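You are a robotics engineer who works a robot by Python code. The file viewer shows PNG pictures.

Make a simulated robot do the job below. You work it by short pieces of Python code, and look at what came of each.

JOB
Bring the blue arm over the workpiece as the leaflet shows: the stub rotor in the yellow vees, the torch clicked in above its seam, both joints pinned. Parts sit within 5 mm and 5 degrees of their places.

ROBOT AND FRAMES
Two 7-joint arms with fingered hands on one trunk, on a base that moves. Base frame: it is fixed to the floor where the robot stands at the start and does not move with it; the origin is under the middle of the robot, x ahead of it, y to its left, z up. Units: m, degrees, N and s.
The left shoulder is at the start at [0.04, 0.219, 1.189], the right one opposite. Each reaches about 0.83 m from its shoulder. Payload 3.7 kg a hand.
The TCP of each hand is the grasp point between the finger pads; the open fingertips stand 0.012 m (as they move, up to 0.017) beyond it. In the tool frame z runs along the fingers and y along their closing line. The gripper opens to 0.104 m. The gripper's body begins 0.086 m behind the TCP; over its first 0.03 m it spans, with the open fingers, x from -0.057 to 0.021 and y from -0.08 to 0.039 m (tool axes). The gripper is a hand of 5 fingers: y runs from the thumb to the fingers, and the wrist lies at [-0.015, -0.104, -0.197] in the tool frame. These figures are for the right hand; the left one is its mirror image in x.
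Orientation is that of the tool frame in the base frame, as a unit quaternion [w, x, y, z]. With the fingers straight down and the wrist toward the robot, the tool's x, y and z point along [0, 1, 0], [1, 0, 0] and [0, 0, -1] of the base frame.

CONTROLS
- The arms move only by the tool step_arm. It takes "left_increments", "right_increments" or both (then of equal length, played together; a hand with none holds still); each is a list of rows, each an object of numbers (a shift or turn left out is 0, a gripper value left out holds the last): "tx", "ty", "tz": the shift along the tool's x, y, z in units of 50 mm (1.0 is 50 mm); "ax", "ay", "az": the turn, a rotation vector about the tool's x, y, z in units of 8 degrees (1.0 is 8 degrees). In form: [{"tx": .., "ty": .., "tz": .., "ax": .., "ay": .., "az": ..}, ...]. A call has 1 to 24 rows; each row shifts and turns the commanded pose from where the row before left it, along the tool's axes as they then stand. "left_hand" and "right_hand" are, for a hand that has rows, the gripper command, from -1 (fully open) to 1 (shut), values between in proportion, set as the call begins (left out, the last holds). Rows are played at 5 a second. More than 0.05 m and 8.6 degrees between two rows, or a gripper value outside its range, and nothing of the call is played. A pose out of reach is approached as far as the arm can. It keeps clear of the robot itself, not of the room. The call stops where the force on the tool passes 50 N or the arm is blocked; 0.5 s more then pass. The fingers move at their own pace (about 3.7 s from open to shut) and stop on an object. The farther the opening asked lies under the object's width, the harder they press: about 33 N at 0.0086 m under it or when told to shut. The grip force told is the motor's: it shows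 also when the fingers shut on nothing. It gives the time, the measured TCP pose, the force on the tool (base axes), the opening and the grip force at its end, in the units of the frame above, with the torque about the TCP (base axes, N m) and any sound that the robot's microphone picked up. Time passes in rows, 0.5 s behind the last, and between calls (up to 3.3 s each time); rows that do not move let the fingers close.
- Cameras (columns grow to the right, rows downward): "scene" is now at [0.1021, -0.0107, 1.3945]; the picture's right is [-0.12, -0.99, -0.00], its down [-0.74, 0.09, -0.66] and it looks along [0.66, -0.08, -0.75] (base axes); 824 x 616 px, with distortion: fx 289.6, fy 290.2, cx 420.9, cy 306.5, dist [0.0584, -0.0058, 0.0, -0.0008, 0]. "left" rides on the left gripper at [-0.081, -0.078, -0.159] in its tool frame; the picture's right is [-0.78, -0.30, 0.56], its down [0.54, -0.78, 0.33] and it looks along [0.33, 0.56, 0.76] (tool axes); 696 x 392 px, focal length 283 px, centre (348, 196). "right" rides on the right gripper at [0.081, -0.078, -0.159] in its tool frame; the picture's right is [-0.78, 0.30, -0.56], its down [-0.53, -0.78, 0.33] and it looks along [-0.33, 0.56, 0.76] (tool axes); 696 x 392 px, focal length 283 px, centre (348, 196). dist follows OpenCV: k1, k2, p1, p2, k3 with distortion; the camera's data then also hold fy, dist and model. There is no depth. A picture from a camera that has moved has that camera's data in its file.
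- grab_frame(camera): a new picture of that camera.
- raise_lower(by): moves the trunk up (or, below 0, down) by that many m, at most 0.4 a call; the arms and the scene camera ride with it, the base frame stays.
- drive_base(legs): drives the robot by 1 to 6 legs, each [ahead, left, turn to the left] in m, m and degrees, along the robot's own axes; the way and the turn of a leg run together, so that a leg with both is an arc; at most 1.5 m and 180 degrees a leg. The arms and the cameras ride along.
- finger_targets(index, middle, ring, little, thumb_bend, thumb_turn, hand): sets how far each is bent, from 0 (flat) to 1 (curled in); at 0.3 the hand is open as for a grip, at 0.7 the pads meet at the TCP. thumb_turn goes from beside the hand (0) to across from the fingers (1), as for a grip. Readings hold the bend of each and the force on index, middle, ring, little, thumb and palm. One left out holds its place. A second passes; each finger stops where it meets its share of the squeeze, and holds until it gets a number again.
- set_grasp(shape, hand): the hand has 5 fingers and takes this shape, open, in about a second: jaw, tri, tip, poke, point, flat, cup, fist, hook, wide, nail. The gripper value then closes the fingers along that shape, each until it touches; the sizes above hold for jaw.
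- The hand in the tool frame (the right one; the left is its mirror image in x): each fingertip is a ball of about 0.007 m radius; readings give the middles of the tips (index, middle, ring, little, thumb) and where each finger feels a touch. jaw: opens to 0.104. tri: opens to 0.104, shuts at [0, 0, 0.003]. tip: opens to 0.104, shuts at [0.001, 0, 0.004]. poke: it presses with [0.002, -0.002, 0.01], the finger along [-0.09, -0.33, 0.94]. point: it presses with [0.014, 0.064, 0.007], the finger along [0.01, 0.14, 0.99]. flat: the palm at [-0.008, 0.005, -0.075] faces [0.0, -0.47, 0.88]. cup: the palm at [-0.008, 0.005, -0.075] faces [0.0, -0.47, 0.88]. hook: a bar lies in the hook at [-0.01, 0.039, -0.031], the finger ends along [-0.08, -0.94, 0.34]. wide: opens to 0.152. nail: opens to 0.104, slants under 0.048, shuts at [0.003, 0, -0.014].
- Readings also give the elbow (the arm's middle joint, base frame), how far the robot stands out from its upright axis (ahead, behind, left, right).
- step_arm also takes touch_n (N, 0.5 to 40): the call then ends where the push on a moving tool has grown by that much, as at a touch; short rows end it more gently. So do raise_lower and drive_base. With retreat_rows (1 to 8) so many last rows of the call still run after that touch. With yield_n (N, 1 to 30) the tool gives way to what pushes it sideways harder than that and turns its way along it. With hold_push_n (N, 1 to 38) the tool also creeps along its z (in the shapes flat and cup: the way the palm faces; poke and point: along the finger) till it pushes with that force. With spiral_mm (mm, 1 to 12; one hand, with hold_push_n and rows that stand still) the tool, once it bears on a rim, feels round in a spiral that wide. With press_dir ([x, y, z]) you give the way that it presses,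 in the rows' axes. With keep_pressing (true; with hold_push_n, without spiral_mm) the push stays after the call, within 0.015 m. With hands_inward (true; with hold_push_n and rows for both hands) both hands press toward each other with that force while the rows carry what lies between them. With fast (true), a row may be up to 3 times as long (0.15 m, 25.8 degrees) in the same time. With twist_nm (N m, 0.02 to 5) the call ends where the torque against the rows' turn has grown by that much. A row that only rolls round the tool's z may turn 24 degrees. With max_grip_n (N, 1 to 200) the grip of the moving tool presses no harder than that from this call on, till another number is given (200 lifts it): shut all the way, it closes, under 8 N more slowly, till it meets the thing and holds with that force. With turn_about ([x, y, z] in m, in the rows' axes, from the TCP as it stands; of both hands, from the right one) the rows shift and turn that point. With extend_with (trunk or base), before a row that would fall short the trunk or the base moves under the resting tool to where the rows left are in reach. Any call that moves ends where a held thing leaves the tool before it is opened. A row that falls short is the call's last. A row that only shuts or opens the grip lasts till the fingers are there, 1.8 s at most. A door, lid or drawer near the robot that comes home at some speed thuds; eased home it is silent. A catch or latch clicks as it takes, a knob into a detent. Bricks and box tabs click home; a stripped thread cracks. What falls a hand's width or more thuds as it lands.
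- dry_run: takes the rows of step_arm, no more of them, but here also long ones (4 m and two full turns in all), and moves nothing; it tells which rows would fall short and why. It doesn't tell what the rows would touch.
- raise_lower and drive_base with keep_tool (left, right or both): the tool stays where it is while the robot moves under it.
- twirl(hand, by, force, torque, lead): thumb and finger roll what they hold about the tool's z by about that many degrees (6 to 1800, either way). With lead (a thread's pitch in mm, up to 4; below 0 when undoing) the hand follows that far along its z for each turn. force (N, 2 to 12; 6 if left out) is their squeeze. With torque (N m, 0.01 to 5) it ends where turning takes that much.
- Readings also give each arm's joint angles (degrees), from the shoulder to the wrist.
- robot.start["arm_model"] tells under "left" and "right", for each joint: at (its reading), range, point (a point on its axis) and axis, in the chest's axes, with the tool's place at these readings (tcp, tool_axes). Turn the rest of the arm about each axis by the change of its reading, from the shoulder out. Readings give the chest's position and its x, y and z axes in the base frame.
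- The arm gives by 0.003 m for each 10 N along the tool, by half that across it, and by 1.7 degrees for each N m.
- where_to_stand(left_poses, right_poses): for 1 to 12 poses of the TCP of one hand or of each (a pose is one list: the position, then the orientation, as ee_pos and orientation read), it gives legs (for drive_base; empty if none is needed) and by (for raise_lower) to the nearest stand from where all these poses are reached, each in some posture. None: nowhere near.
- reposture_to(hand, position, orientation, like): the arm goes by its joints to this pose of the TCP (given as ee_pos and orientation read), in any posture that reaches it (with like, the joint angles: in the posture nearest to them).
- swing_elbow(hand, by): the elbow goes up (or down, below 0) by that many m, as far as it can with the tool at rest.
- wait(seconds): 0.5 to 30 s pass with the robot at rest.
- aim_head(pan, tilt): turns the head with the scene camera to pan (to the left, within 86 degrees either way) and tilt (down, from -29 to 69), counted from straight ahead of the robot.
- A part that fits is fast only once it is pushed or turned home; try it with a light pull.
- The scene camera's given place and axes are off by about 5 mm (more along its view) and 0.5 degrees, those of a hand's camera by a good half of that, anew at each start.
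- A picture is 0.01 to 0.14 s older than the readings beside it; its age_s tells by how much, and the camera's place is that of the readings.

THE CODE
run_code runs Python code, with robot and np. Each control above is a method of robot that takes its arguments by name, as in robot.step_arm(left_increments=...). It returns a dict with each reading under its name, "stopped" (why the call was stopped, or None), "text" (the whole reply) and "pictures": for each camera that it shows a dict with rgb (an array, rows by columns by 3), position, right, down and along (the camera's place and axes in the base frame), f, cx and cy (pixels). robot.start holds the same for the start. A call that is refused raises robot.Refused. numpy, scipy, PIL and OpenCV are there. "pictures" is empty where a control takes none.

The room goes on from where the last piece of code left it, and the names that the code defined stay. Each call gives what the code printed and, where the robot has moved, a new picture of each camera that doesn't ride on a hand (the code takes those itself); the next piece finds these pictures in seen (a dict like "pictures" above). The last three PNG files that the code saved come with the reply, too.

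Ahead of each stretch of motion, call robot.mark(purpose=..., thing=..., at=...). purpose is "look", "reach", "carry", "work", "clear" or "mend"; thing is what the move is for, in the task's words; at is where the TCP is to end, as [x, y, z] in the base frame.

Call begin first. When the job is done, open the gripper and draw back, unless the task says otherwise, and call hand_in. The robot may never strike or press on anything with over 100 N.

Request:
begin()

```text
The code runs in /workdir/runs/start0.
time_s: 0.0
left_ee_pos: [0.4172, 0.0877, 1.1848]
left_orientation: [-0.001, 0.708, 0.707, -0.001]
left_wrist_force: [-0.1, 0.2, 0.4]
left_wrist_torque: [0.0, -0.01, 0.0]
left_finger_gap: 0.1037
left_grasp_force: 0.1
left_shape: jaw
left_bend: [0.3, 0.3, 0.3, 0.3, 0.3, 0.97]
left_finger forces: [0.0, 0.0, 0.1, 0.0, 0.0, 0.0]
left_fingertips: [[-0.0064, 0.0581, 0.0026], [0.0109, 0.0593, 0.0037], [0.028, 0.0602, 0.0003], [0.0431, 0.0566, -0.0193], [0.0003, -0.0584, 0.0025]]
left_joint angles: [113.7, 34.9, -76.3, 117.1, 83.0, -100.2, 80.3]
left_elbow: [0.285, 0.3868, 1.3026]
right_ee_pos: [0.3543, -0.2926, 1.1266]
right_orientation: [-0.001, 0.708, 0.707, 0.001]
right_wrist_force: [-0.1, 0.6, -1.1]
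right_wrist_torque: [-0.02, 0.01, 0.04]
right_finger_gap: 0.1038
right_grasp_force: 0.0
right_shape: jaw
right_bend: [0.3, 0.3, 0.3, 0.3, 0.3, 0.97]
right_finger forces: [0.1, 0.0, 0.0, 0.0, 0.0, 0.0]
right_fingertips: [[0.0061, 0.0578, 0.0026], [-0.0111, 0.059, 0.0039], [-0.0289, 0.0588, 0.0003], [-0.0431, 0.0562, -0.0192], [0.0003, -0.0592, 0.0022]]
right_joint angles: [1.7, 105.1, 25.6, 136.5, -89.1, 73.8, -125.8]
right_elbow: [0.056, -0.5252, 1.2797]
trunk travel left (down, up): [-0.425, 0.046]
robot x, y, heading: [0.0034, 0.0002, -0.1]
stands out: [0.493, 0.326, 0.451, 0.599]
chest position: [0.0013, -0.0, 1.1884]
chest axes: [[1.0, 0.0, -0.0013], [0.0, 1.0, 0.001], [0.0013, -0.001, 1.0]]
head pan, tilt: [-6.6, 48.4]
at 0 s; pictures: scene
```

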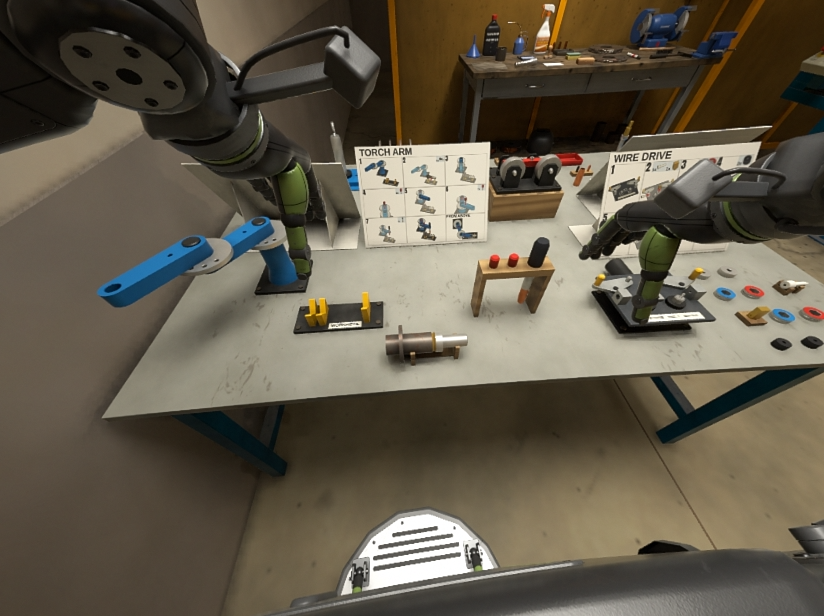

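```python
from PIL import Image
import cv2, json
print(robot.start.keys())
print(robot.start['text'][:300])
print(robot.start['arm_model'])
def save(img,name,box=None,s=1):
    im=Image.fromarray(img)
    if box: im=im.crop(box)
    if s!=1: im=im.resize((int(im.width*s),int(im.height*s)),Image.LANCZOS)
    im.save(name)
r=robot.grab_frame(camera='scene'); P0=r['pictures']['scene']
print({k:v for k,v in P0.items() if k!='rgb'})
save(P0['rgb'],'a.png',(345,135,500,255),7)
rl=robot.grab_frame(camera='left')['pictures']['left']
rr=robot.grab_frame(camera='right')['pictures']['right']
save(rl['rgb'],'l.png',None,2);save(rr['rgb'],'r.png',None,2)
```

```text
dict_keys(['stopped', 'text', 'time_s', 'left_ee_pos', 'left_orientation', 'left_wrist_force', 'left_wrist_torque', 'left_finger_gap', 'left_grasp_force', 'left_shape', 'left_bend', 'left_finger forces', 'left_fingertips', 'left_joint angles', 'left_elbow', 'right_ee_pos', 'right_orientation', 'right_wrist_force', 'right_wrist_torque', 'right_finger_gap', 'right_grasp_force', 'right_shape', 'right_bend', 'right_finger forces', 'right_fingertips', 'right_joint angles', 'right_elbow', 'trunk travel left (down, up)', 'robot x, y, heading', 'stands out', 'chest position', 'chest axes', 'head pan, tilt', 'pictures', 'arm_model'])
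time_s: 0.0
left_ee_pos: [0.4172, 0.0877, 1.1848]
left_orientation: [-0.001, 0.708, 0.707, -0.001]
left_wrist_force: [-0.1, 0.2, 0.4]
left_wrist_torque: [0.0, -0.01, 0.0]
left_finger_gap: 0.1037
left_grasp_force: 0.1
left_shape: jaw
left_bend: [0.3, 0.3, 0.3, 0.3, 0.3, 0.97]
left_finger forces: [0.0
{'left': {'at': [113.73, 34.9, -76.27, 117.09, 82.99, -100.19, 80.27], 'range': [[-66.0, 170.0], [-23.0, 147.0], [-147.0, 147.0], [2.0, 144.0], [-164.0, 164.0], [-115.0, 115.0], [-172.0, 172.0]], 'point': [[0.0385, 0.1518, 0.0005], [0.0385, 0.2203, 0.0004], [0.1099, 0.2748, 0.0319], [0.2848, 0.386, 0.1141], [0.3043, 0.2981, 0.1468], [0.3095, 0.105, 0.1952], [0.3426, 0.1049, 0.1513]], 'axis': [[0.0, -1.0, 0.001], [-0.4036, 0.0009, 0.9149], [-0.7504, -0.5725, -0.3304], [0.5163, -0.1955, -0.8338], [-0.0258, 0.9696, -0.2433], [-0.7866, -0.1699, -0.5936], [-0.6026, 0.0017, 0.798]], 'slides': [False, False, False, False, False, False, False], 'tcp': [0.4141, 0.0896, -0.0019], 'tool_axes': [[0.0003, 1.0, -0.0019], [1.0, -0.0003, 0.001], [0.001, -0.0019, -1.0]]}, 'right': {'at': [1.71, 105.15, 25.61, 136.45, -89.11, 73.78, -125.82], 'range': [[-66.0, 170.0], [-23.0, 147.0], [-147.0, 147.0], [2.0, 144.0], [-164.0, 164.0], [-115.0, 115.0], [-172.0, 172.0]], 'point': [[0.0385, -0.1494, 0.0008], [0.0385, -0.218, 0.0009], [0.0377, -0.3098, 0.0258], [0.0537, -0.5218, 0.0929], [0.1244, -0.4606, 0.1139], [0.2474, -0.3058, 0.1371], [0.2806, -0.3058, 0.0932]], 'axis': [[0.0, -1.0, 0.001], [-0.9995, 0.0, -0.031], [-0.0081, -0.965, 0.2622], [-0.459, 0.2365, 0.8564], [0.6179, 0.7776, 0.1165], [-0.6454, 0.5862, -0.4896], [0.6037, -0.0012, -0.7972]], 'slides': [False, False, False, False, False, False, False], 'tcp': [0.3523, -0.291, -0.0599], 'tool_axes': [[0.0017, 1.0, -0.0002], [1.0, -0.0017, 0.0024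], [0.0024, -0.0002, -1.0]]}}
{'position': array([ 0.1021, -0.0107,  1.3945]), 'right': array([-1.155e-01, -9.933e-01, -8.000e-04]), 'down': array([-0.7434,  0.087 , -0.6632]), 'along': array([ 0.6588, -0.076 , -0.7484]), 'f': 289.6, 'cx': 420.9, 'cy': 306.5, 'fy': 290.2, 'dist': array([ 0.0584, -0.0058,  0.    , -0.0008,  0.    ]), 'model': 'radial', 'age_s': 0.062}
at 0 s; pictures: a.png, l.png, r.png
```

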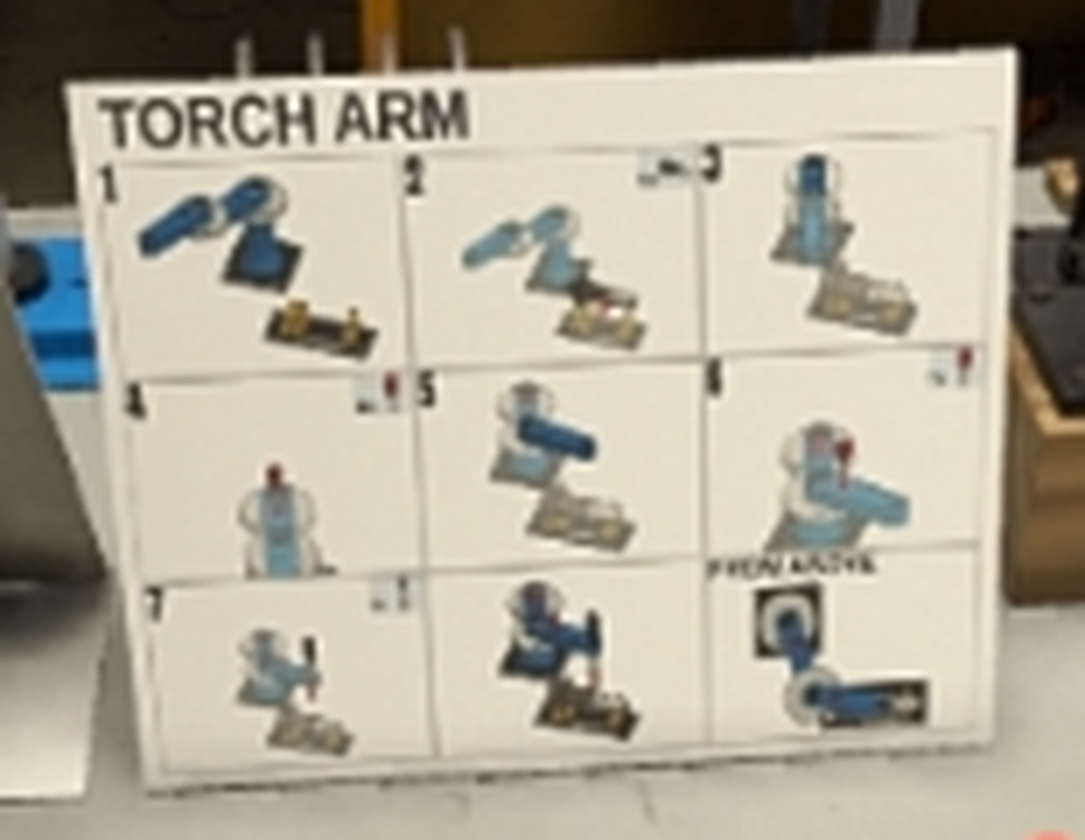

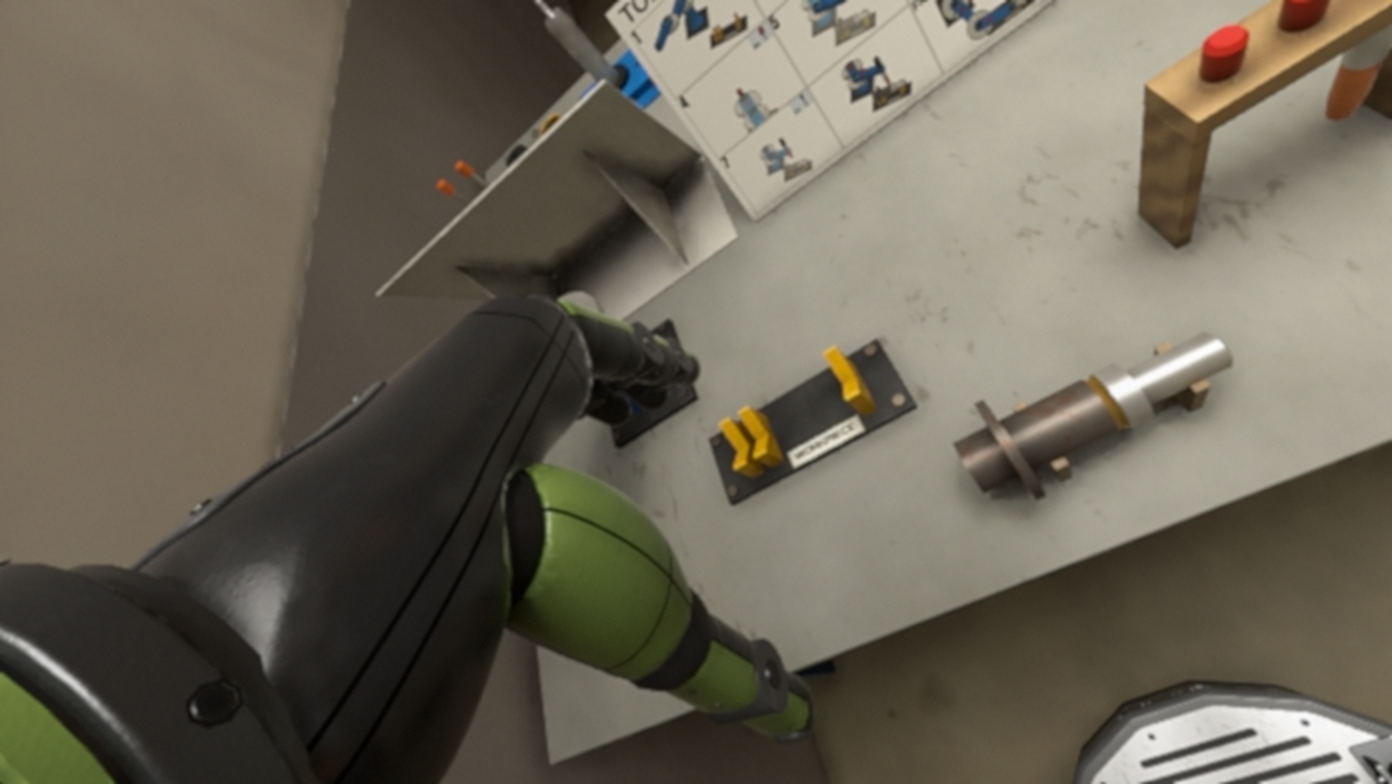

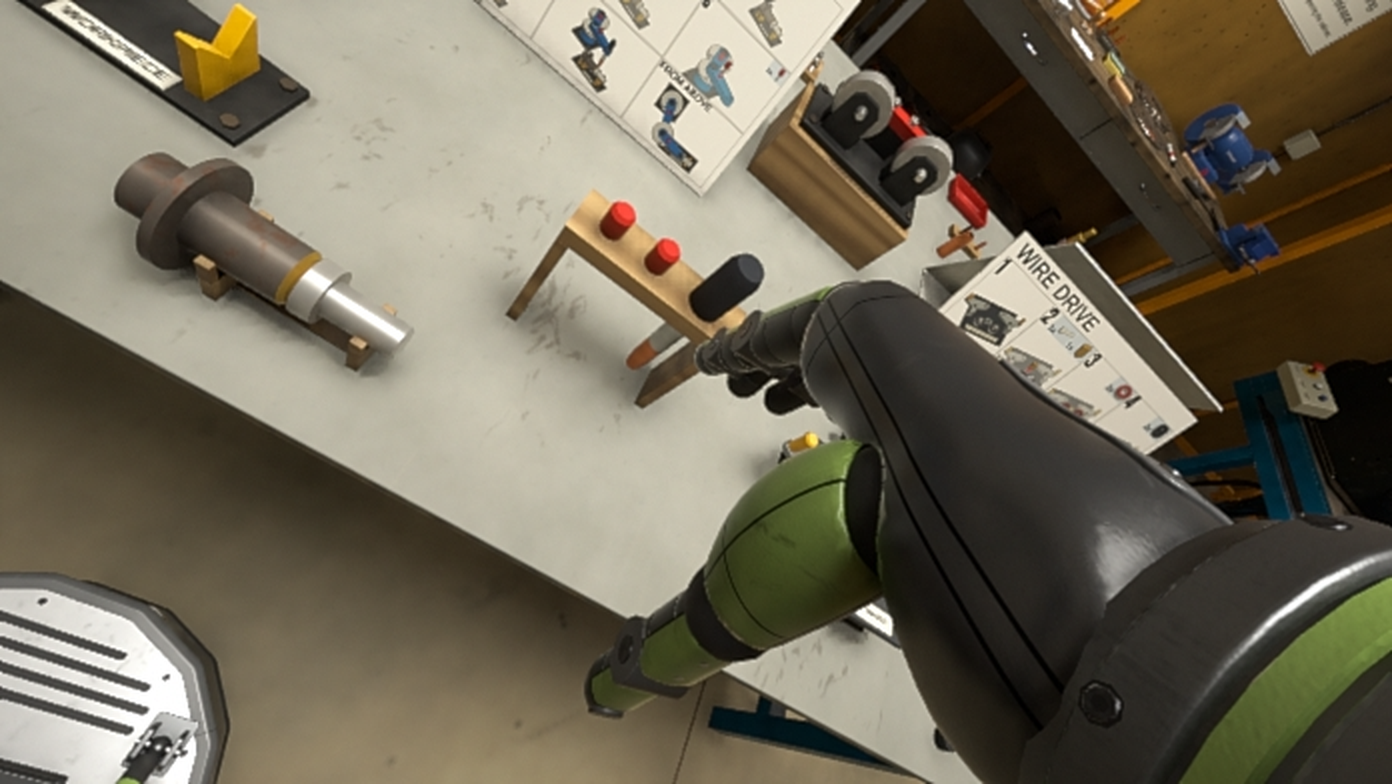

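```python
def avg(cam,n=8):
    ims=[];p=None
    for i in range(n):
        p=robot.grab_frame(camera=cam)['pictures'][cam]; ims.append(p['rgb'].astype(np.float32))
    p=dict(p); p['rgb']=np.clip(np.mean(ims,0)+.5,0,255).astype(np.uint8); p['sd']=np.std(ims,0).mean()
    return p
S0=avg('scene');L0=avg('left');R0=avg('right')
print(S0['sd'],L0['sd'],R0['sd'])
for p in (L0,R0): print({k:v for k,v in p.items() if k!='rgb'})
save(S0['rgb'],'a.png',(85,195,325,325),6)
save(S0['rgb'],'b.png',(280,225,570,385),5)
save(R0['rgb'],'c.png',(230,0,430,110),7)
```

```text
0.69612277 4.528045 4.0728436
{'position': array([0.3386, 0.0069, 1.3449]), 'right': array([-0.2977, -0.7766, -0.5553]), 'down': array([-0.7775,  0.5346, -0.331 ]), 'along': array([ 0.5539,  0.3332, -0.763 ]), 'f': 283.1, 'cx': 348.0, 'cy': 196.0, 'age_s': 0.065, 'sd': np.float32(4.528045)}
{'position': array([ 0.2767, -0.2129,  1.2858]), 'right': array([ 0.294 , -0.7775,  0.5558]), 'down': array([-0.778 , -0.5326, -0.3334]), 'along': array([ 0.5552, -0.3345, -0.7615]), 'f': 283.1, 'cx': 348.0, 'cy': 196.0, 'age_s': 0.075, 'sd': np.float32(4.0728436)}
at 0 s; pictures: a.png, b.png, c.png
```

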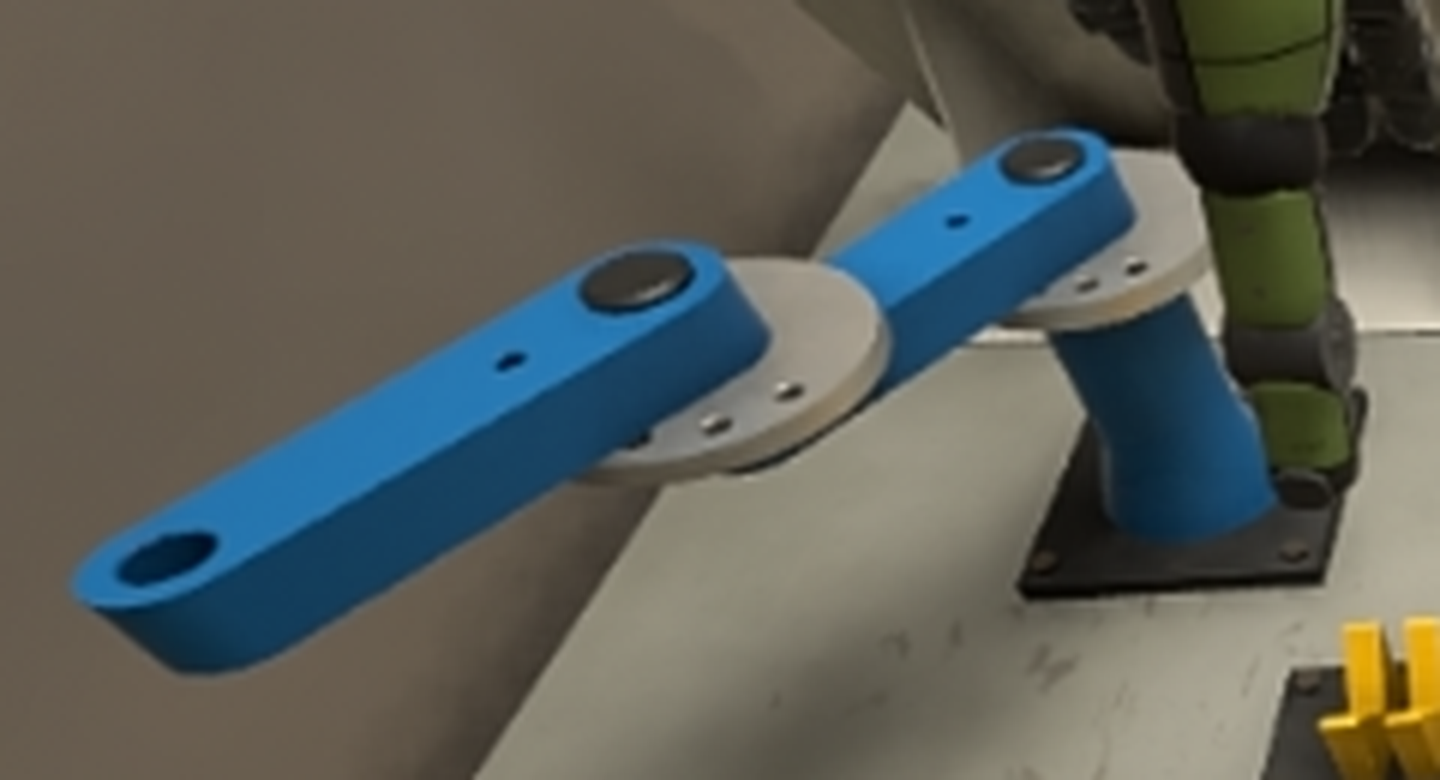

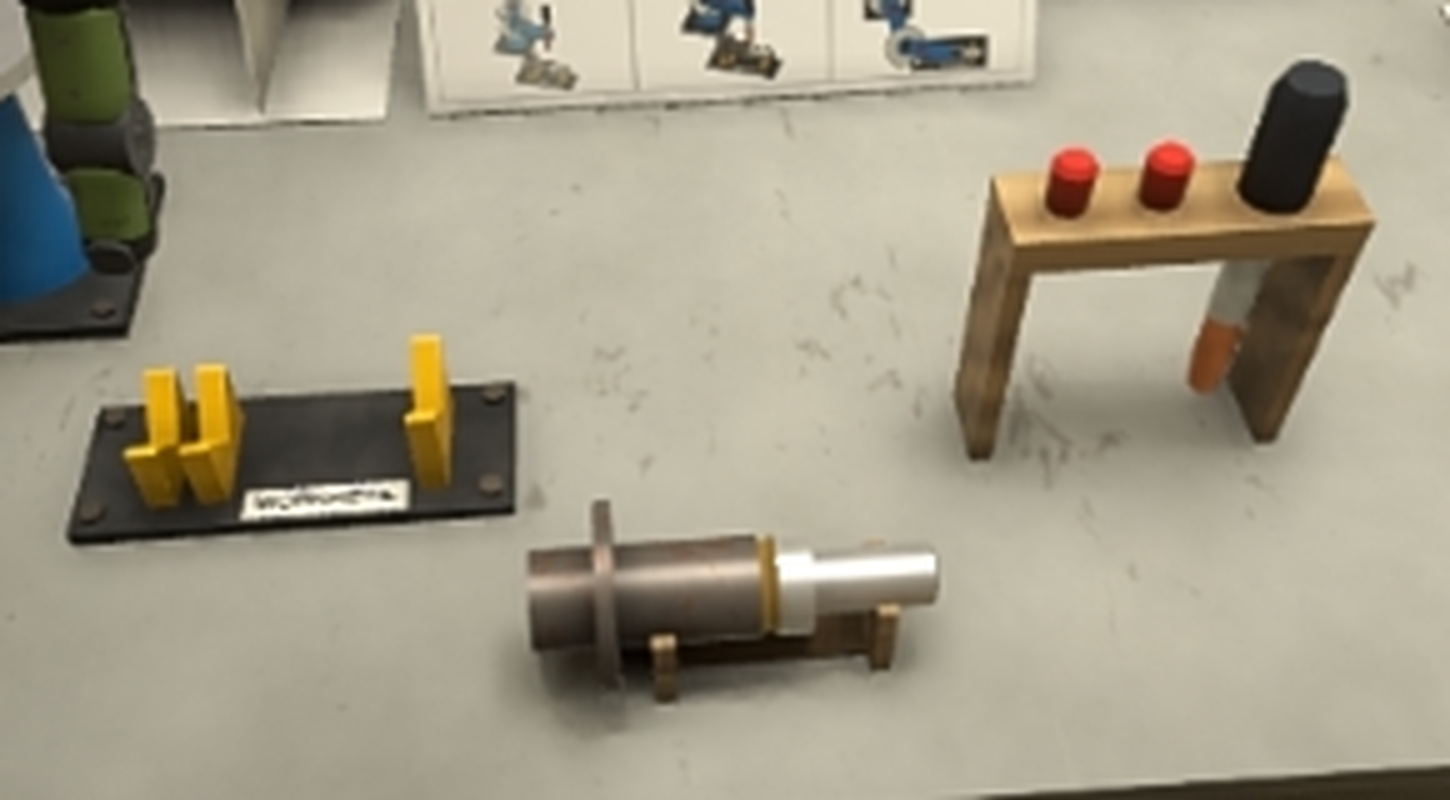

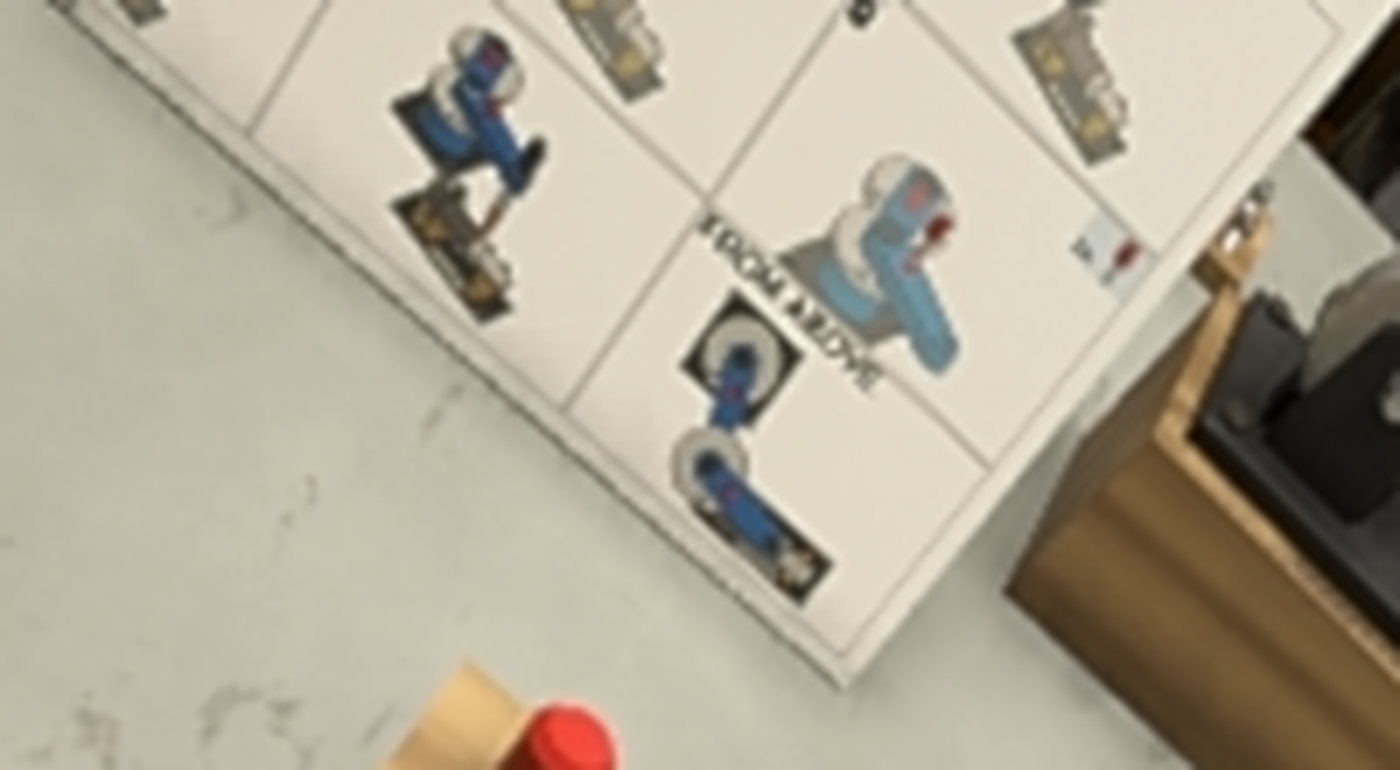

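```python
from PIL import ImageDraw
from scipy.spatial.transform import Rotation as Rot
from scipy.optimize import least_squares
np.set_printoptions(precision=4,suppress=True,linewidth=160)
def camR(p):
    M=np.array([p['right'],p['down'],p['along']],float).T
    u,s,vt=np.linalg.svd(M); return u@vt
def K(p): return np.array([[p['f'],0,p['cx']],[0,p.get('fy',p['f']),p['cy']],[0,0,1.]])
def D(p): return np.array(p.get('dist',np.zeros(5)),float)
def ray(p,uv):
    x=cv2.undistortPointsIter(np.array([[uv]],float),K(p),D(p),None,None,(3,50,1e-9))[0,0]
    d=camR(p)@np.array([x[0],x[1],1.]); return np.array(p['position'],float),d/np.linalg.norm(d)
def proj(p,X):
    X=np.atleast_2d(np.array(X,float)); Xc=(X-p['position'])@camR(p)
    return cv2.projectPoints(Xc,np.zeros(3),np.zeros(3),K(p),D(p))[0][:,0]
def onz(p,uv,z):
    o,d=ray(p,uv); return o+d*(z-o[2])/d[2]
def tri(obs):
    A=np.zeros((3,3));b=np.zeros(3)
    for p,uv in obs:
        o,d=ray(p,uv);M=np.eye(3)-np.outer(d,d);A+=M;b+=M@o
    X=np.linalg.solve(A,b)
    return X,[np.round(proj(p,X)[0]-uv,1) for p,uv in obs]
def zoom(p,name,box,s,pts=None,step=10,lines=None):
    im=Image.fromarray(p['rgb']).crop(box); im=im.resize((im.width*s,im.height*s),Image.BICUBIC)
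    d=ImageDraw.Draw(im)
    f=lambda u,v:((u-box[0]+.5)*s,(v-box[1]+.5)*s)
    for u in range((box[0]//step+1)*step,box[2],step):
        x,_=f(u,0); d.line([(x,0),(x,8)],fill=(255,0,255)); d.text((x+2,8),str(u),fill=(255,0,255))
    for v in range((box[1]//step+1)*step,box[3],step):
        _,y=f(0,v); d.line([(0,y),(8,y)],fill=(255,0,255)); d.text((10,y-4),str(v),fill=(255,0,255))
    if pts is not None:
        for u,v in proj(p,pts):
            x,y=f(u,v); d.ellipse([x-2,y-2,x+2,y+2],fill=(0,255,0))
    if lines is not None:
        for L in lines:
            d.line([f(u,v) for u,v in proj(p,L)],fill=(0,255,0))
    im.save(name)
def unz(box,s): return lambda x,y:np.array([x/s+box[0]-.5,y/s+box[1]-.5])
zoom(S0,'a.png',(285,280,480,375),7)
zoom(L0,'b.png',(345,155,625,265),5)
zoom(R0,'c.png',(0,0,220,195),5)
```

```text
at 0 s; pictures: a.png, b.png, c.png
```

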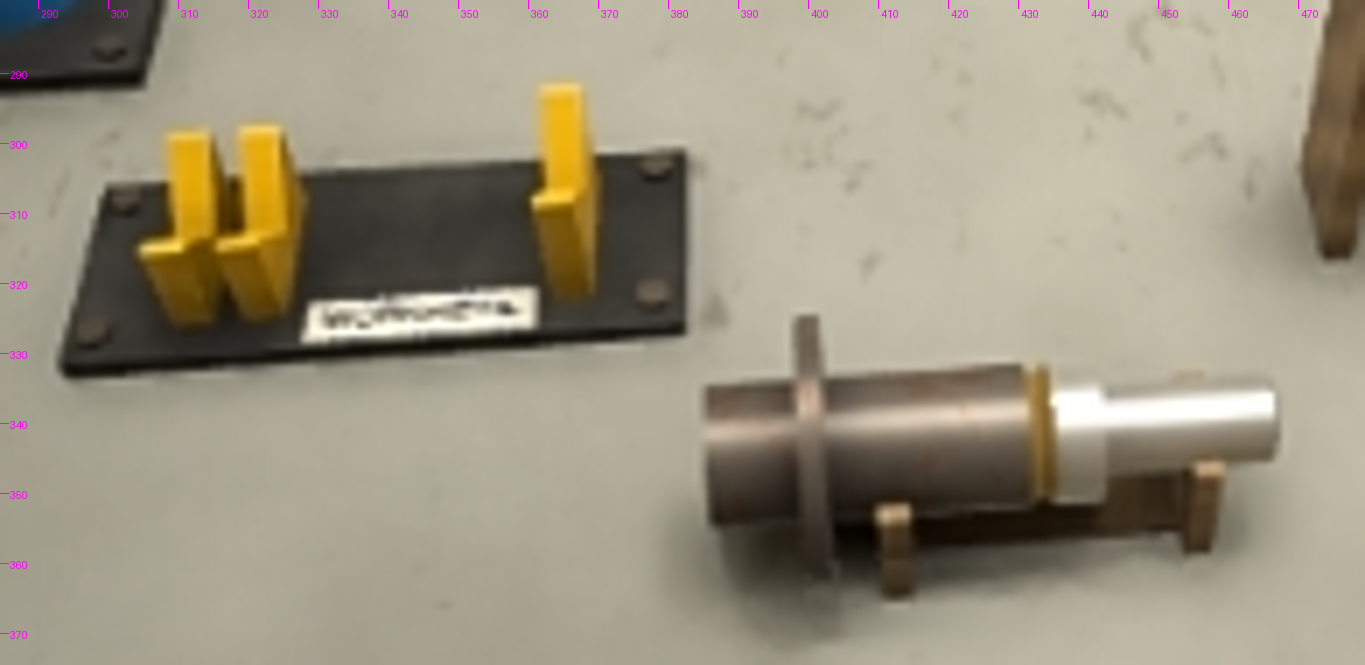

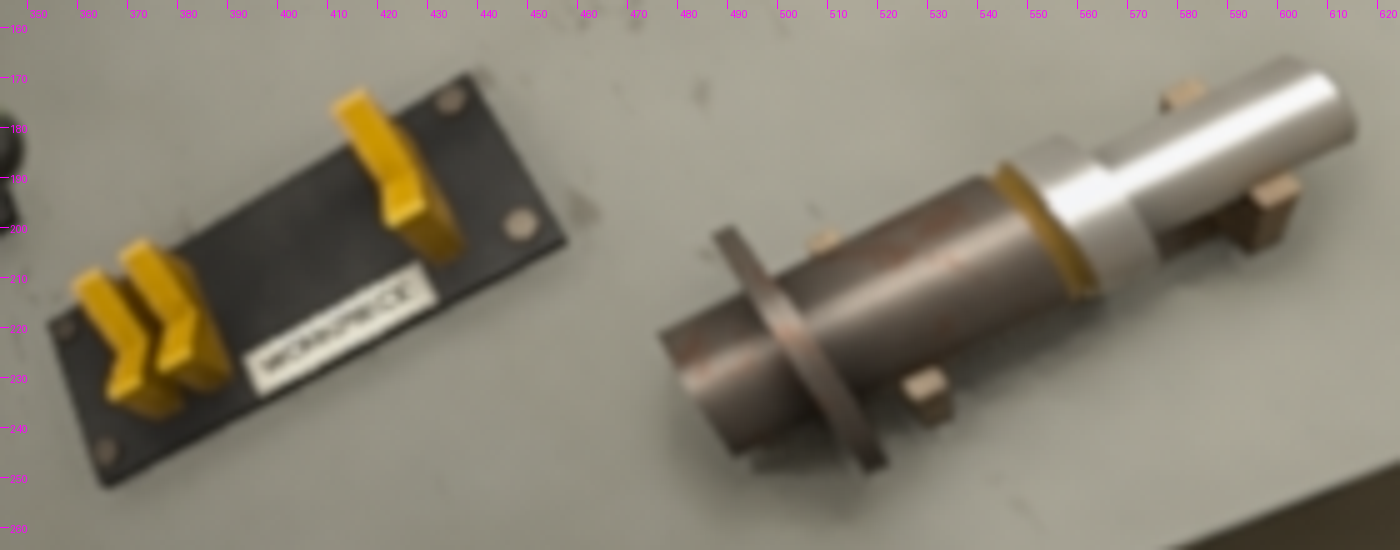

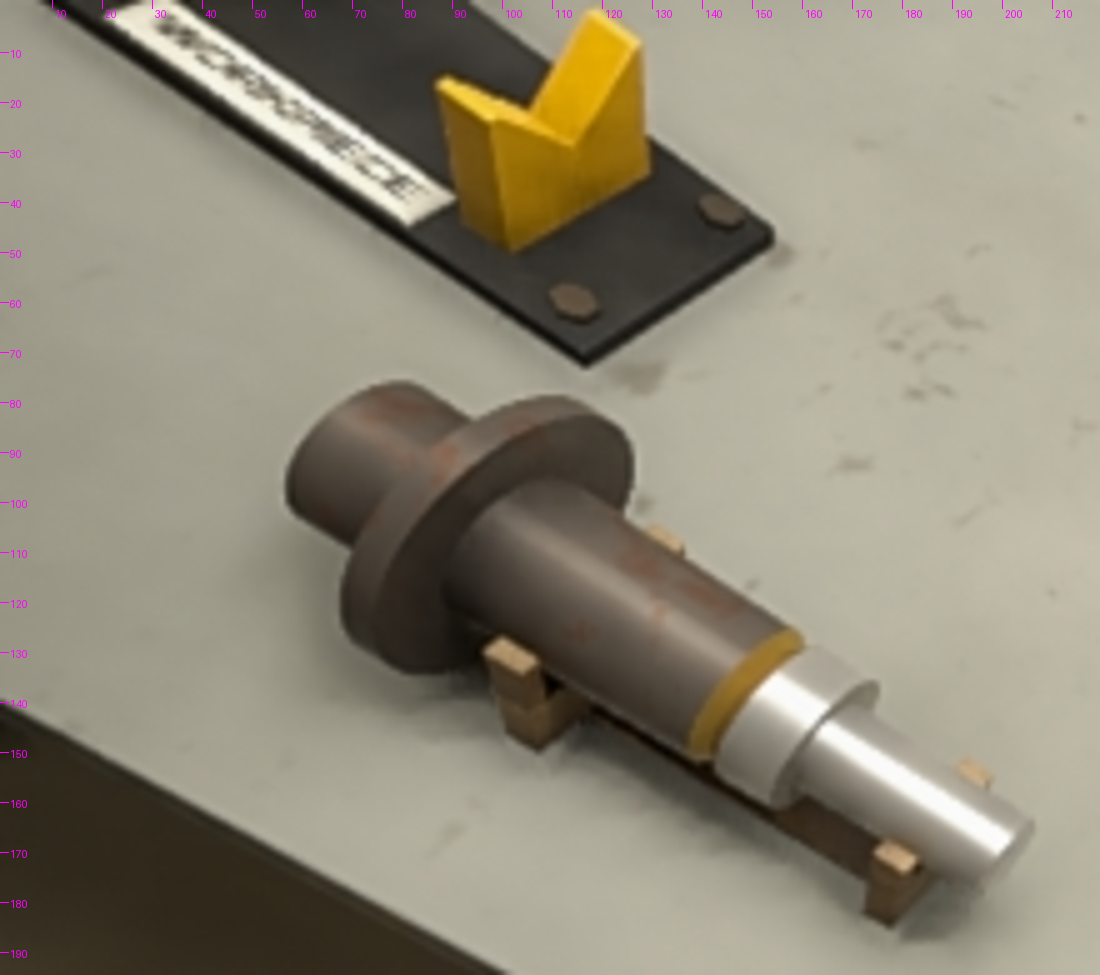

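```python
us=unz((285,280,480,375),7);ul=unz((345,155,625,265),5);ur=unz((0,0,220,195),5)
F={
'bolt_nr':[(S0,us(652,293)),(L0,ul(521,224)),(R0,ur(574,301))],
'bolt_fr':[(S0,us(657,165)),(L0,ul(450,100)),(R0,ur(721,210))],
'bolt_nl':[(S0,us(92,331)),(L0,ul(105,451))],
'bolt_fl':[(S0,us(125,199)),(L0,ul(65,328))],
'v3_far_l':[(S0,us(540,87)),(L0,ul(333,107)),(R0,ur(594,10))],
'v3_far_r':[(S0,us(581,86)),(L0,ul(361,91)),(R0,ur(638,42))],
'v3_near_l':[(S0,us(532,202)),(L0,ul(388,221)),(R0,ur(438,82))],
'v3_near_r':[(S0,us(573,199)),(L0,ul(421,206)),(R0,ur(491,121))],
'v1_far_l':[(S0,us(167,134)),(L0,ul(74,283))],
'v1_far_r':[(S0,us(211,132)),(L0,ul(98,270))],
'v2_far_l':[(S0,us(239,129)),(L0,ul(121,254))],
'v2_far_r':[(S0,us(281,127)),(L0,ul(146,240))],
'v1_near_l':[(S0,us(139,250)),(L0,ul(109,399))],
'v1_near_r':[(S0,us(184,247)),(L0,ul(137,387))],
'v2_near_l':[(S0,us(217,245)),(L0,ul(159,373))],
'v2_near_r':[(S0,us(259,242)),(L0,ul(189,358))],
'cr1':[(S0,us(893,513)),(L0,ul(924,382)),(R0,ur(512,656))],
'cr2':[(S0,us(1208,468)),(L0,ul(1276,189)),(R0,ur(896,856))],
'cr1f':[(L0,ul(824,241)),(R0,ur(664,540))],
'cr2f':[(L0,ul(1185,95)),(R0,ur(974,772))],
'spot':[(S0,us(714,312)),(L0,ul(583,209)),(R0,ur(645,376))],
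}
for k,o in F.items(): print(k,*tri(o))
zoom(S0,'a.png',(460,225,570,325),10)
zoom(L0,'b.png',(555,0,696,130),7)
zoom(R0,'c.png',(245,85,395,210),7)
```

```text
bolt_nr [0.588  0.0449 0.8006] [array([ 1. , -0.5]), array([-1.4, -0. ]), array([-1.3,  1.2])]
bolt_fr [0.6527 0.0421 0.8011] [array([ 0.8, -0.6]), array([-1.2,  0.1]), array([-1. ,  1.2])]
bolt_nl [0.5979 0.2513 0.794 ] [array([0.5, 0.1]), array([-0.4,  0.2])]
bolt_fl [0.6665 0.2505 0.7897] [array([0.7, 0.1]), array([-0.7,  0.2])]
v3_far_l [0.6506 0.0795 0.8507] [array([ 1.1, -0.4]), array([-1.4,  0.3]), array([-0.9,  1. ])]
v3_far_r [0.6492 0.0655 0.8515] [array([ 0.6, -0.6]), array([-0.9, -0.1]), array([-1. ,  1.3])]
v3_near_l [0.5939 0.0822 0.8502] [array([ 0.8, -0.5]), array([-1.1,  0.1]), array([-0.9,  1.1])]
v3_near_r [0.593 0.068 0.85 ] [array([ 0.7, -0.2]), array([-1.1, -0.4]), array([-1.4,  0.9])]
v1_far_l [0.6601 0.2216 0.8301] [array([1. , 0.2]), array([-1. ,  0.4])]
v1_far_r [0.6566 0.2057 0.8333] [array([0.4, 0.1]), array([-0.5,  0.2])]
v2_far_l [0.6583 0.1948 0.8317] [array([1. , 0.1]), array([-1. ,  0.5])]
v2_far_r [0.6557 0.1796 0.8338] [array([0.6, 0.1]), array([-0.6,  0.3])]
v1_near_l [0.5974 0.2221 0.837 ] [array([0.5, 0.1]), array([-0.5,  0.2])]
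v1_near_r [0.5925 0.2053 0.8423] [array([0.2, 0. ]), array([-0.2,  0.1])]
v2_near_l [0.5936 0.1946 0.8406] [array([0.2, 0. ]), array([-0.2,  0.1])]
v2_near_r [0.591  0.1792 0.8431] [array([0.3, 0. ]), array([-0.3,  0.1])]
cr1 [ 0.4577 -0.0342  0.8375] [array([ 1.1, -0.4]), array([-2.1, -0.5]), array([-2. ,  1.2])]
cr2 [ 0.4611 -0.1377  0.841 ] [array([ 1.2, -0.6]), array([-2.6, -0.4]), array([-1.9,  1.3])]
cr1f [ 0.5097 -0.0385  0.8431] [array([-0.3, -1.3]), array([-1.5,  0.7])]
cr2f [ 0.4952 -0.14    0.8474] [array([-0.4, -1.7]), array([-1.5,  0.9])]
spot [0.5862 0.0226 0.788 ] [array([ 1.1, -0.5]), array([-1.6, -0.2]), array([-1.6,  1.2])]
at 0 s; pictures: a.png, b.png, c.png
```

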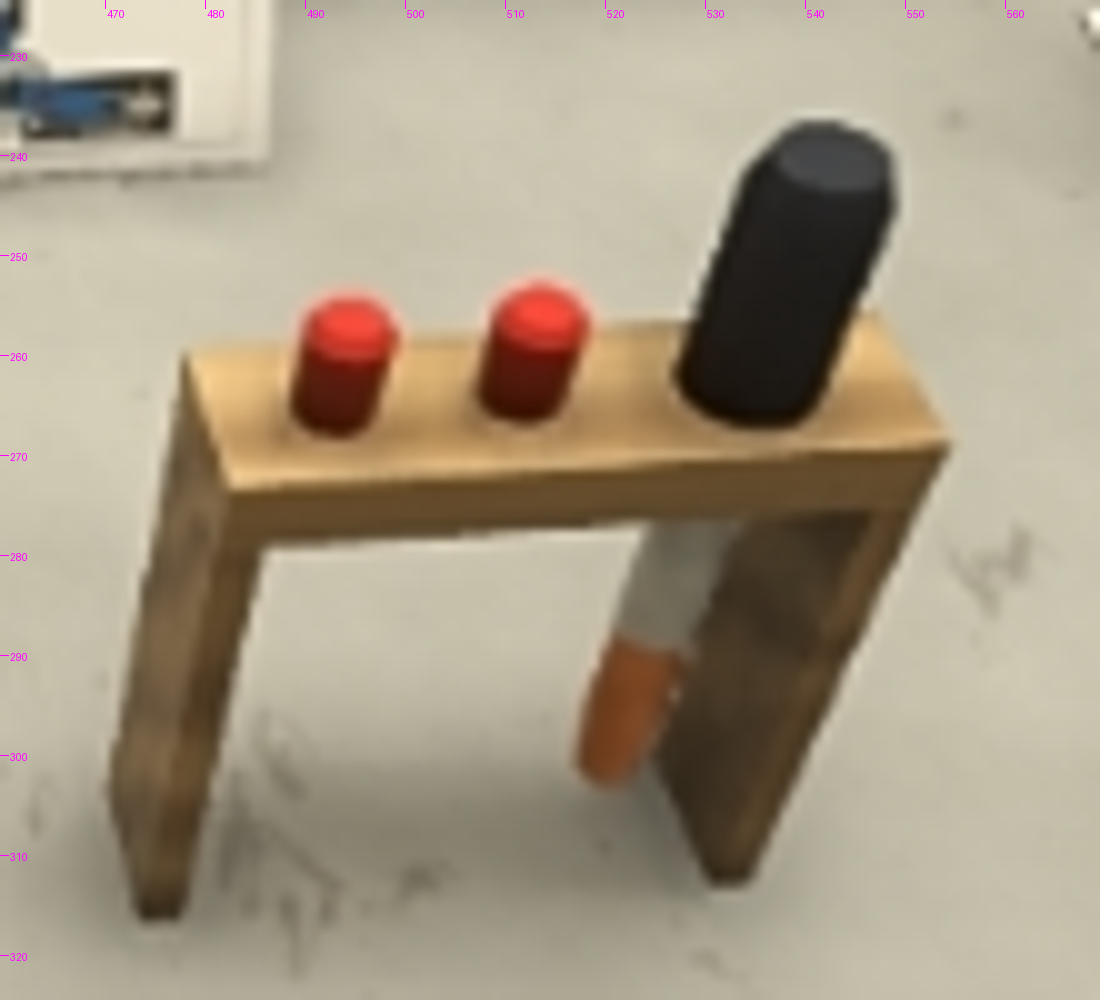

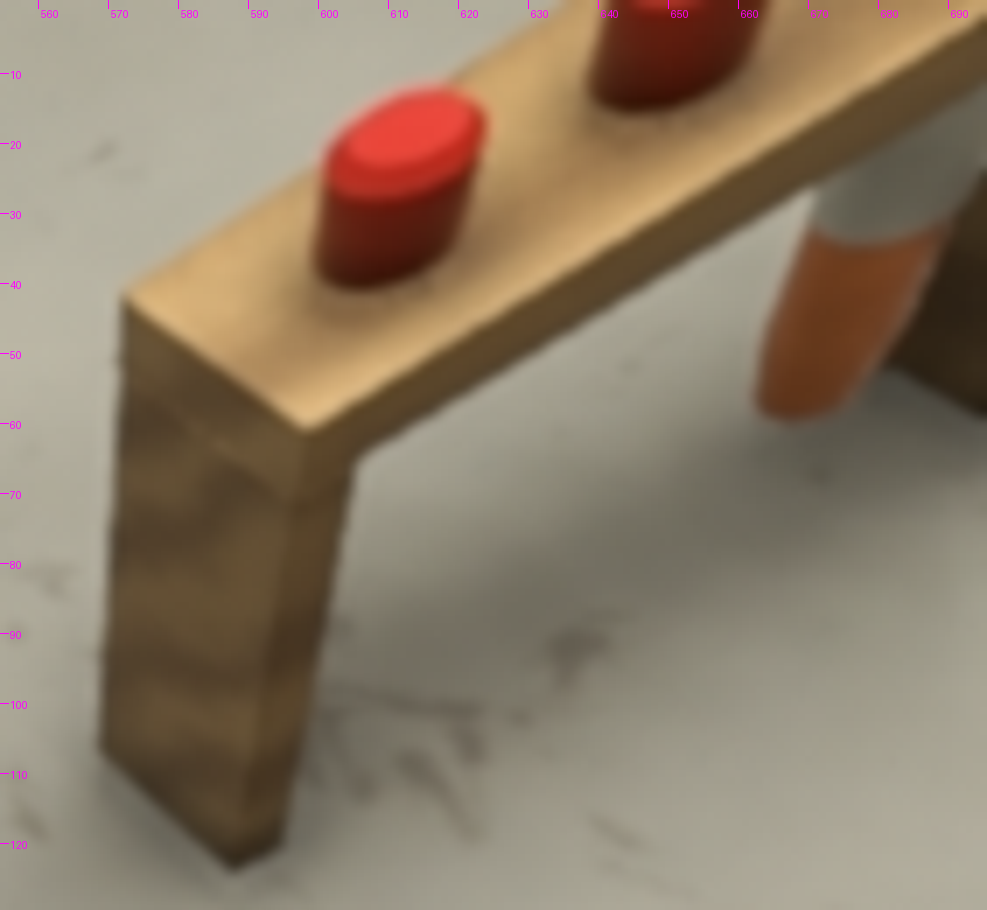

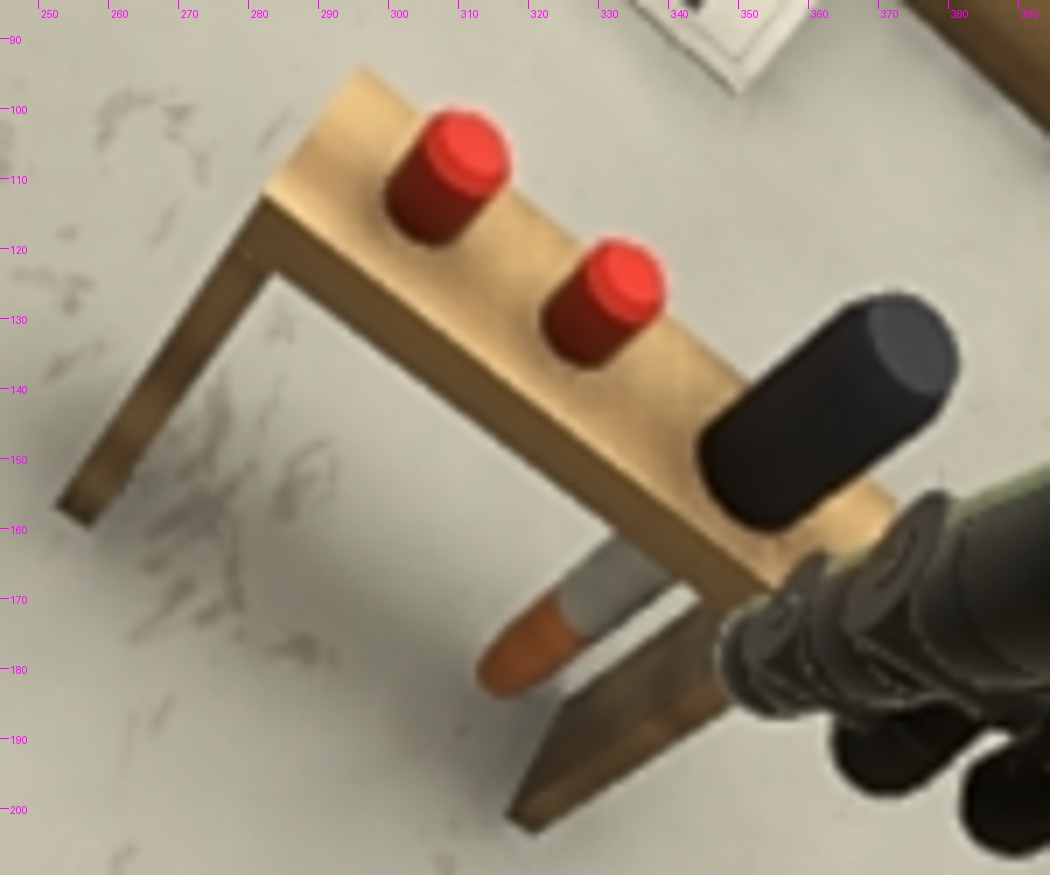

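```python
us=unz((460,225,570,325),10);ul=unz((555,0,696,130),7);ur=unz((245,85,395,210),7)
F.update({
'pin1':[(S0,us(350,322)),(L0,ul(410,128)),(R0,ur(469,149))],
'pin2':[(S0,us(542,310)),(R0,ur(628,279))],
'torch':[(S0,us(833,158)),(R0,ur(912,345))],
'rk_fl':[(S0,us(186,352)),(L0,ul(124,292)),(R0,ur(361,65))],
'rk_nl':[(S0,us(229,489)),(L0,ul(306,430)),(R0,ur(266,190))],
'rk_foot_nl':[(S0,us(138,920)),(L0,ul(232,872)),(R0,ur(53,506))],
'rk_foot_nl2':[(S0,us(181,918)),(L0,ul(283,845)),(R0,ur(90,529))],
'rk_in':[(S0,us(263,549)),(L0,ul(358,460)),(R0,ur(275,270))],
'rk_foot_nr':[(S0,us(750,884)),(R0,ur(534,836))],
'rk_foot_nr2':[(S0,us(709,887)),(R0,ur(505,816))],
'leaf_br':[(S0,us(268,163)),(R0,ur(738,96))],
})
for k,o in F.items(): print(k,*tri(o))
zoom(S0,'a.png',(345,135,500,255),7)
zoom(L0,'b.png',(290,0,540,130),5)
zoom(S0,'c.png',(560,190,720,340),7, pts=[np.array(robot.start['right_ee_pos'])+Rot.from_quat(np.roll(robot.start['right_orientation'],-1)).apply(t) for t in robot.start['right_fingertips']])
```

```text
bolt_nr [0.588  0.0449 0.8006] [array([ 1. , -0.5]), array([-1.4, -0. ]), array([-1.3,  1.2])]
bolt_fr [0.6527 0.0421 0.8011] [array([ 0.8, -0.6]), array([-1.2,  0.1]), array([-1. ,  1.2])]
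bolt_nl [0.5979 0.2513 0.794 ] [array([0.5, 0.1]), array([-0.4,  0.2])]
bolt_fl [0.6665 0.2505 0.7897] [array([0.7, 0.1]), array([-0.7,  0.2])]
v3_far_l [0.6506 0.0795 0.8507] [array([ 1.1, -0.4]), array([-1.4,  0.3]), array([-0.9,  1. ])]
v3_far_r [0.6492 0.0655 0.8515] [array([ 0.6, -0.6]), array([-0.9, -0.1]), array([-1. ,  1.3])]
v3_near_l [0.5939 0.0822 0.8502] [array([ 0.8, -0.5]), array([-1.1,  0.1]), array([-0.9,  1.1])]
v3_near_r [0.593 0.068 0.85 ] [array([ 0.7, -0.2]), array([-1.1, -0.4]), array([-1.4,  0.9])]
v1_far_l [0.6601 0.2216 0.8301] [array([1. , 0.2]), array([-1. ,  0.4])]
v1_far_r [0.6566 0.2057 0.8333] [array([0.4, 0.1]), array([-0.5,  0.2])]
v2_far_l [0.6583 0.1948 0.8317] [array([1. , 0.1]), array([-1. ,  0.5])]
v2_far_r [0.6557 0.1796 0.8338] [array([0.6, 0.1]), array([-0.6,  0.3])]
v1_near_l [0.5974 0.2221 0.837 ] [array([0.5, 0.1]), array([-0.5,  0.2])]
v1_near_r [0.5925 0.2053 0.8423] [array([0.2, 0. ]), array([-0.2,  0.1])]
v2_near_l [0.5936 0.1946 0.8406] [array([0.2, 0. ]), array([-0.2,  0.1])]
v2_near_r [0.591  0.1792 0.8431] [array([0.3, 0. ]), array([-0.3,  0.1])]
cr1 [ 0.4577 -0.0342  0.8375] [array([ 1.1, -0.4]), array([-2.1, -0.5]), array([-2. ,  1.2])]
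cr2 [ 0.4611 -0.1377  0.841 ] [array([ 1.2, -0.6]), array([-2.6, -0.4]), array([-1.9,  1.3])]
cr1f [ 0.5097 -0.0385  0.8431] [array([-0.3, -1.3]), array([-1.5,  0.7])]
cr2f [ 0.4952 -0.14    0.8474] [array([-0.4, -1.7]), array([-1.5,  0.9])]
spot [0.5862 0.0226 0.788 ] [array([ 1.1, -0.5]), array([-1.6, -0.2]), array([-1.6,  1.2])]
pin1 [ 0.5989 -0.2389  0.9788] [array([ 1.7, -0.7]), array([-2.6,  2. ]), array([-0.9, -0.1])]
pin2 [ 0.6111 -0.2864  0.9662] [array([-0. , -0.1]), array([-0.1,  0.2])]
torch [ 0.6079 -0.341   1.0058] [array([-0.1, -0.3]), array([-0.2,  0.4])]
rk_fl [ 0.625  -0.2115  0.9522] [array([ 1.4, -0.8]), array([-2.1,  0.9]), array([-1.4,  0.5])]
rk_nl [ 0.5778 -0.2098  0.9511] [array([ 1.5, -0.8]), array([-2.5,  0.5]), array([-1.7,  0.8])]
rk_foot_nl [ 0.5785 -0.2103  0.7967] [array([ 1.3, -0.7]), array([-2.2,  0.3]), array([-1.3,  0.8])]
rk_foot_nl2 [ 0.578  -0.2215  0.7969] [array([ 1.2, -0.8]), array([-2.1,  0.1]), array([-1.4,  1. ])]
rk_in [ 0.5777 -0.2209  0.9318] [array([ 1.4, -0.9]), array([-2.4,  0.6]), array([-1.6,  0.8])]
rk_foot_nr [ 0.5871 -0.383   0.777 ] [array([-0.4, -0.4]), array([-0. ,  0.7])]
rk_foot_nr2 [ 0.588  -0.372   0.7762] [array([-0.4, -0.4]), array([-0. ,  0.7])]
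leaf_br [ 0.9132 -0.3333  0.7888] [array([-0.1, -0.4]), array([-0.3,  0.5])]
at 0 s; pictures: a.png, b.png, c.png
```

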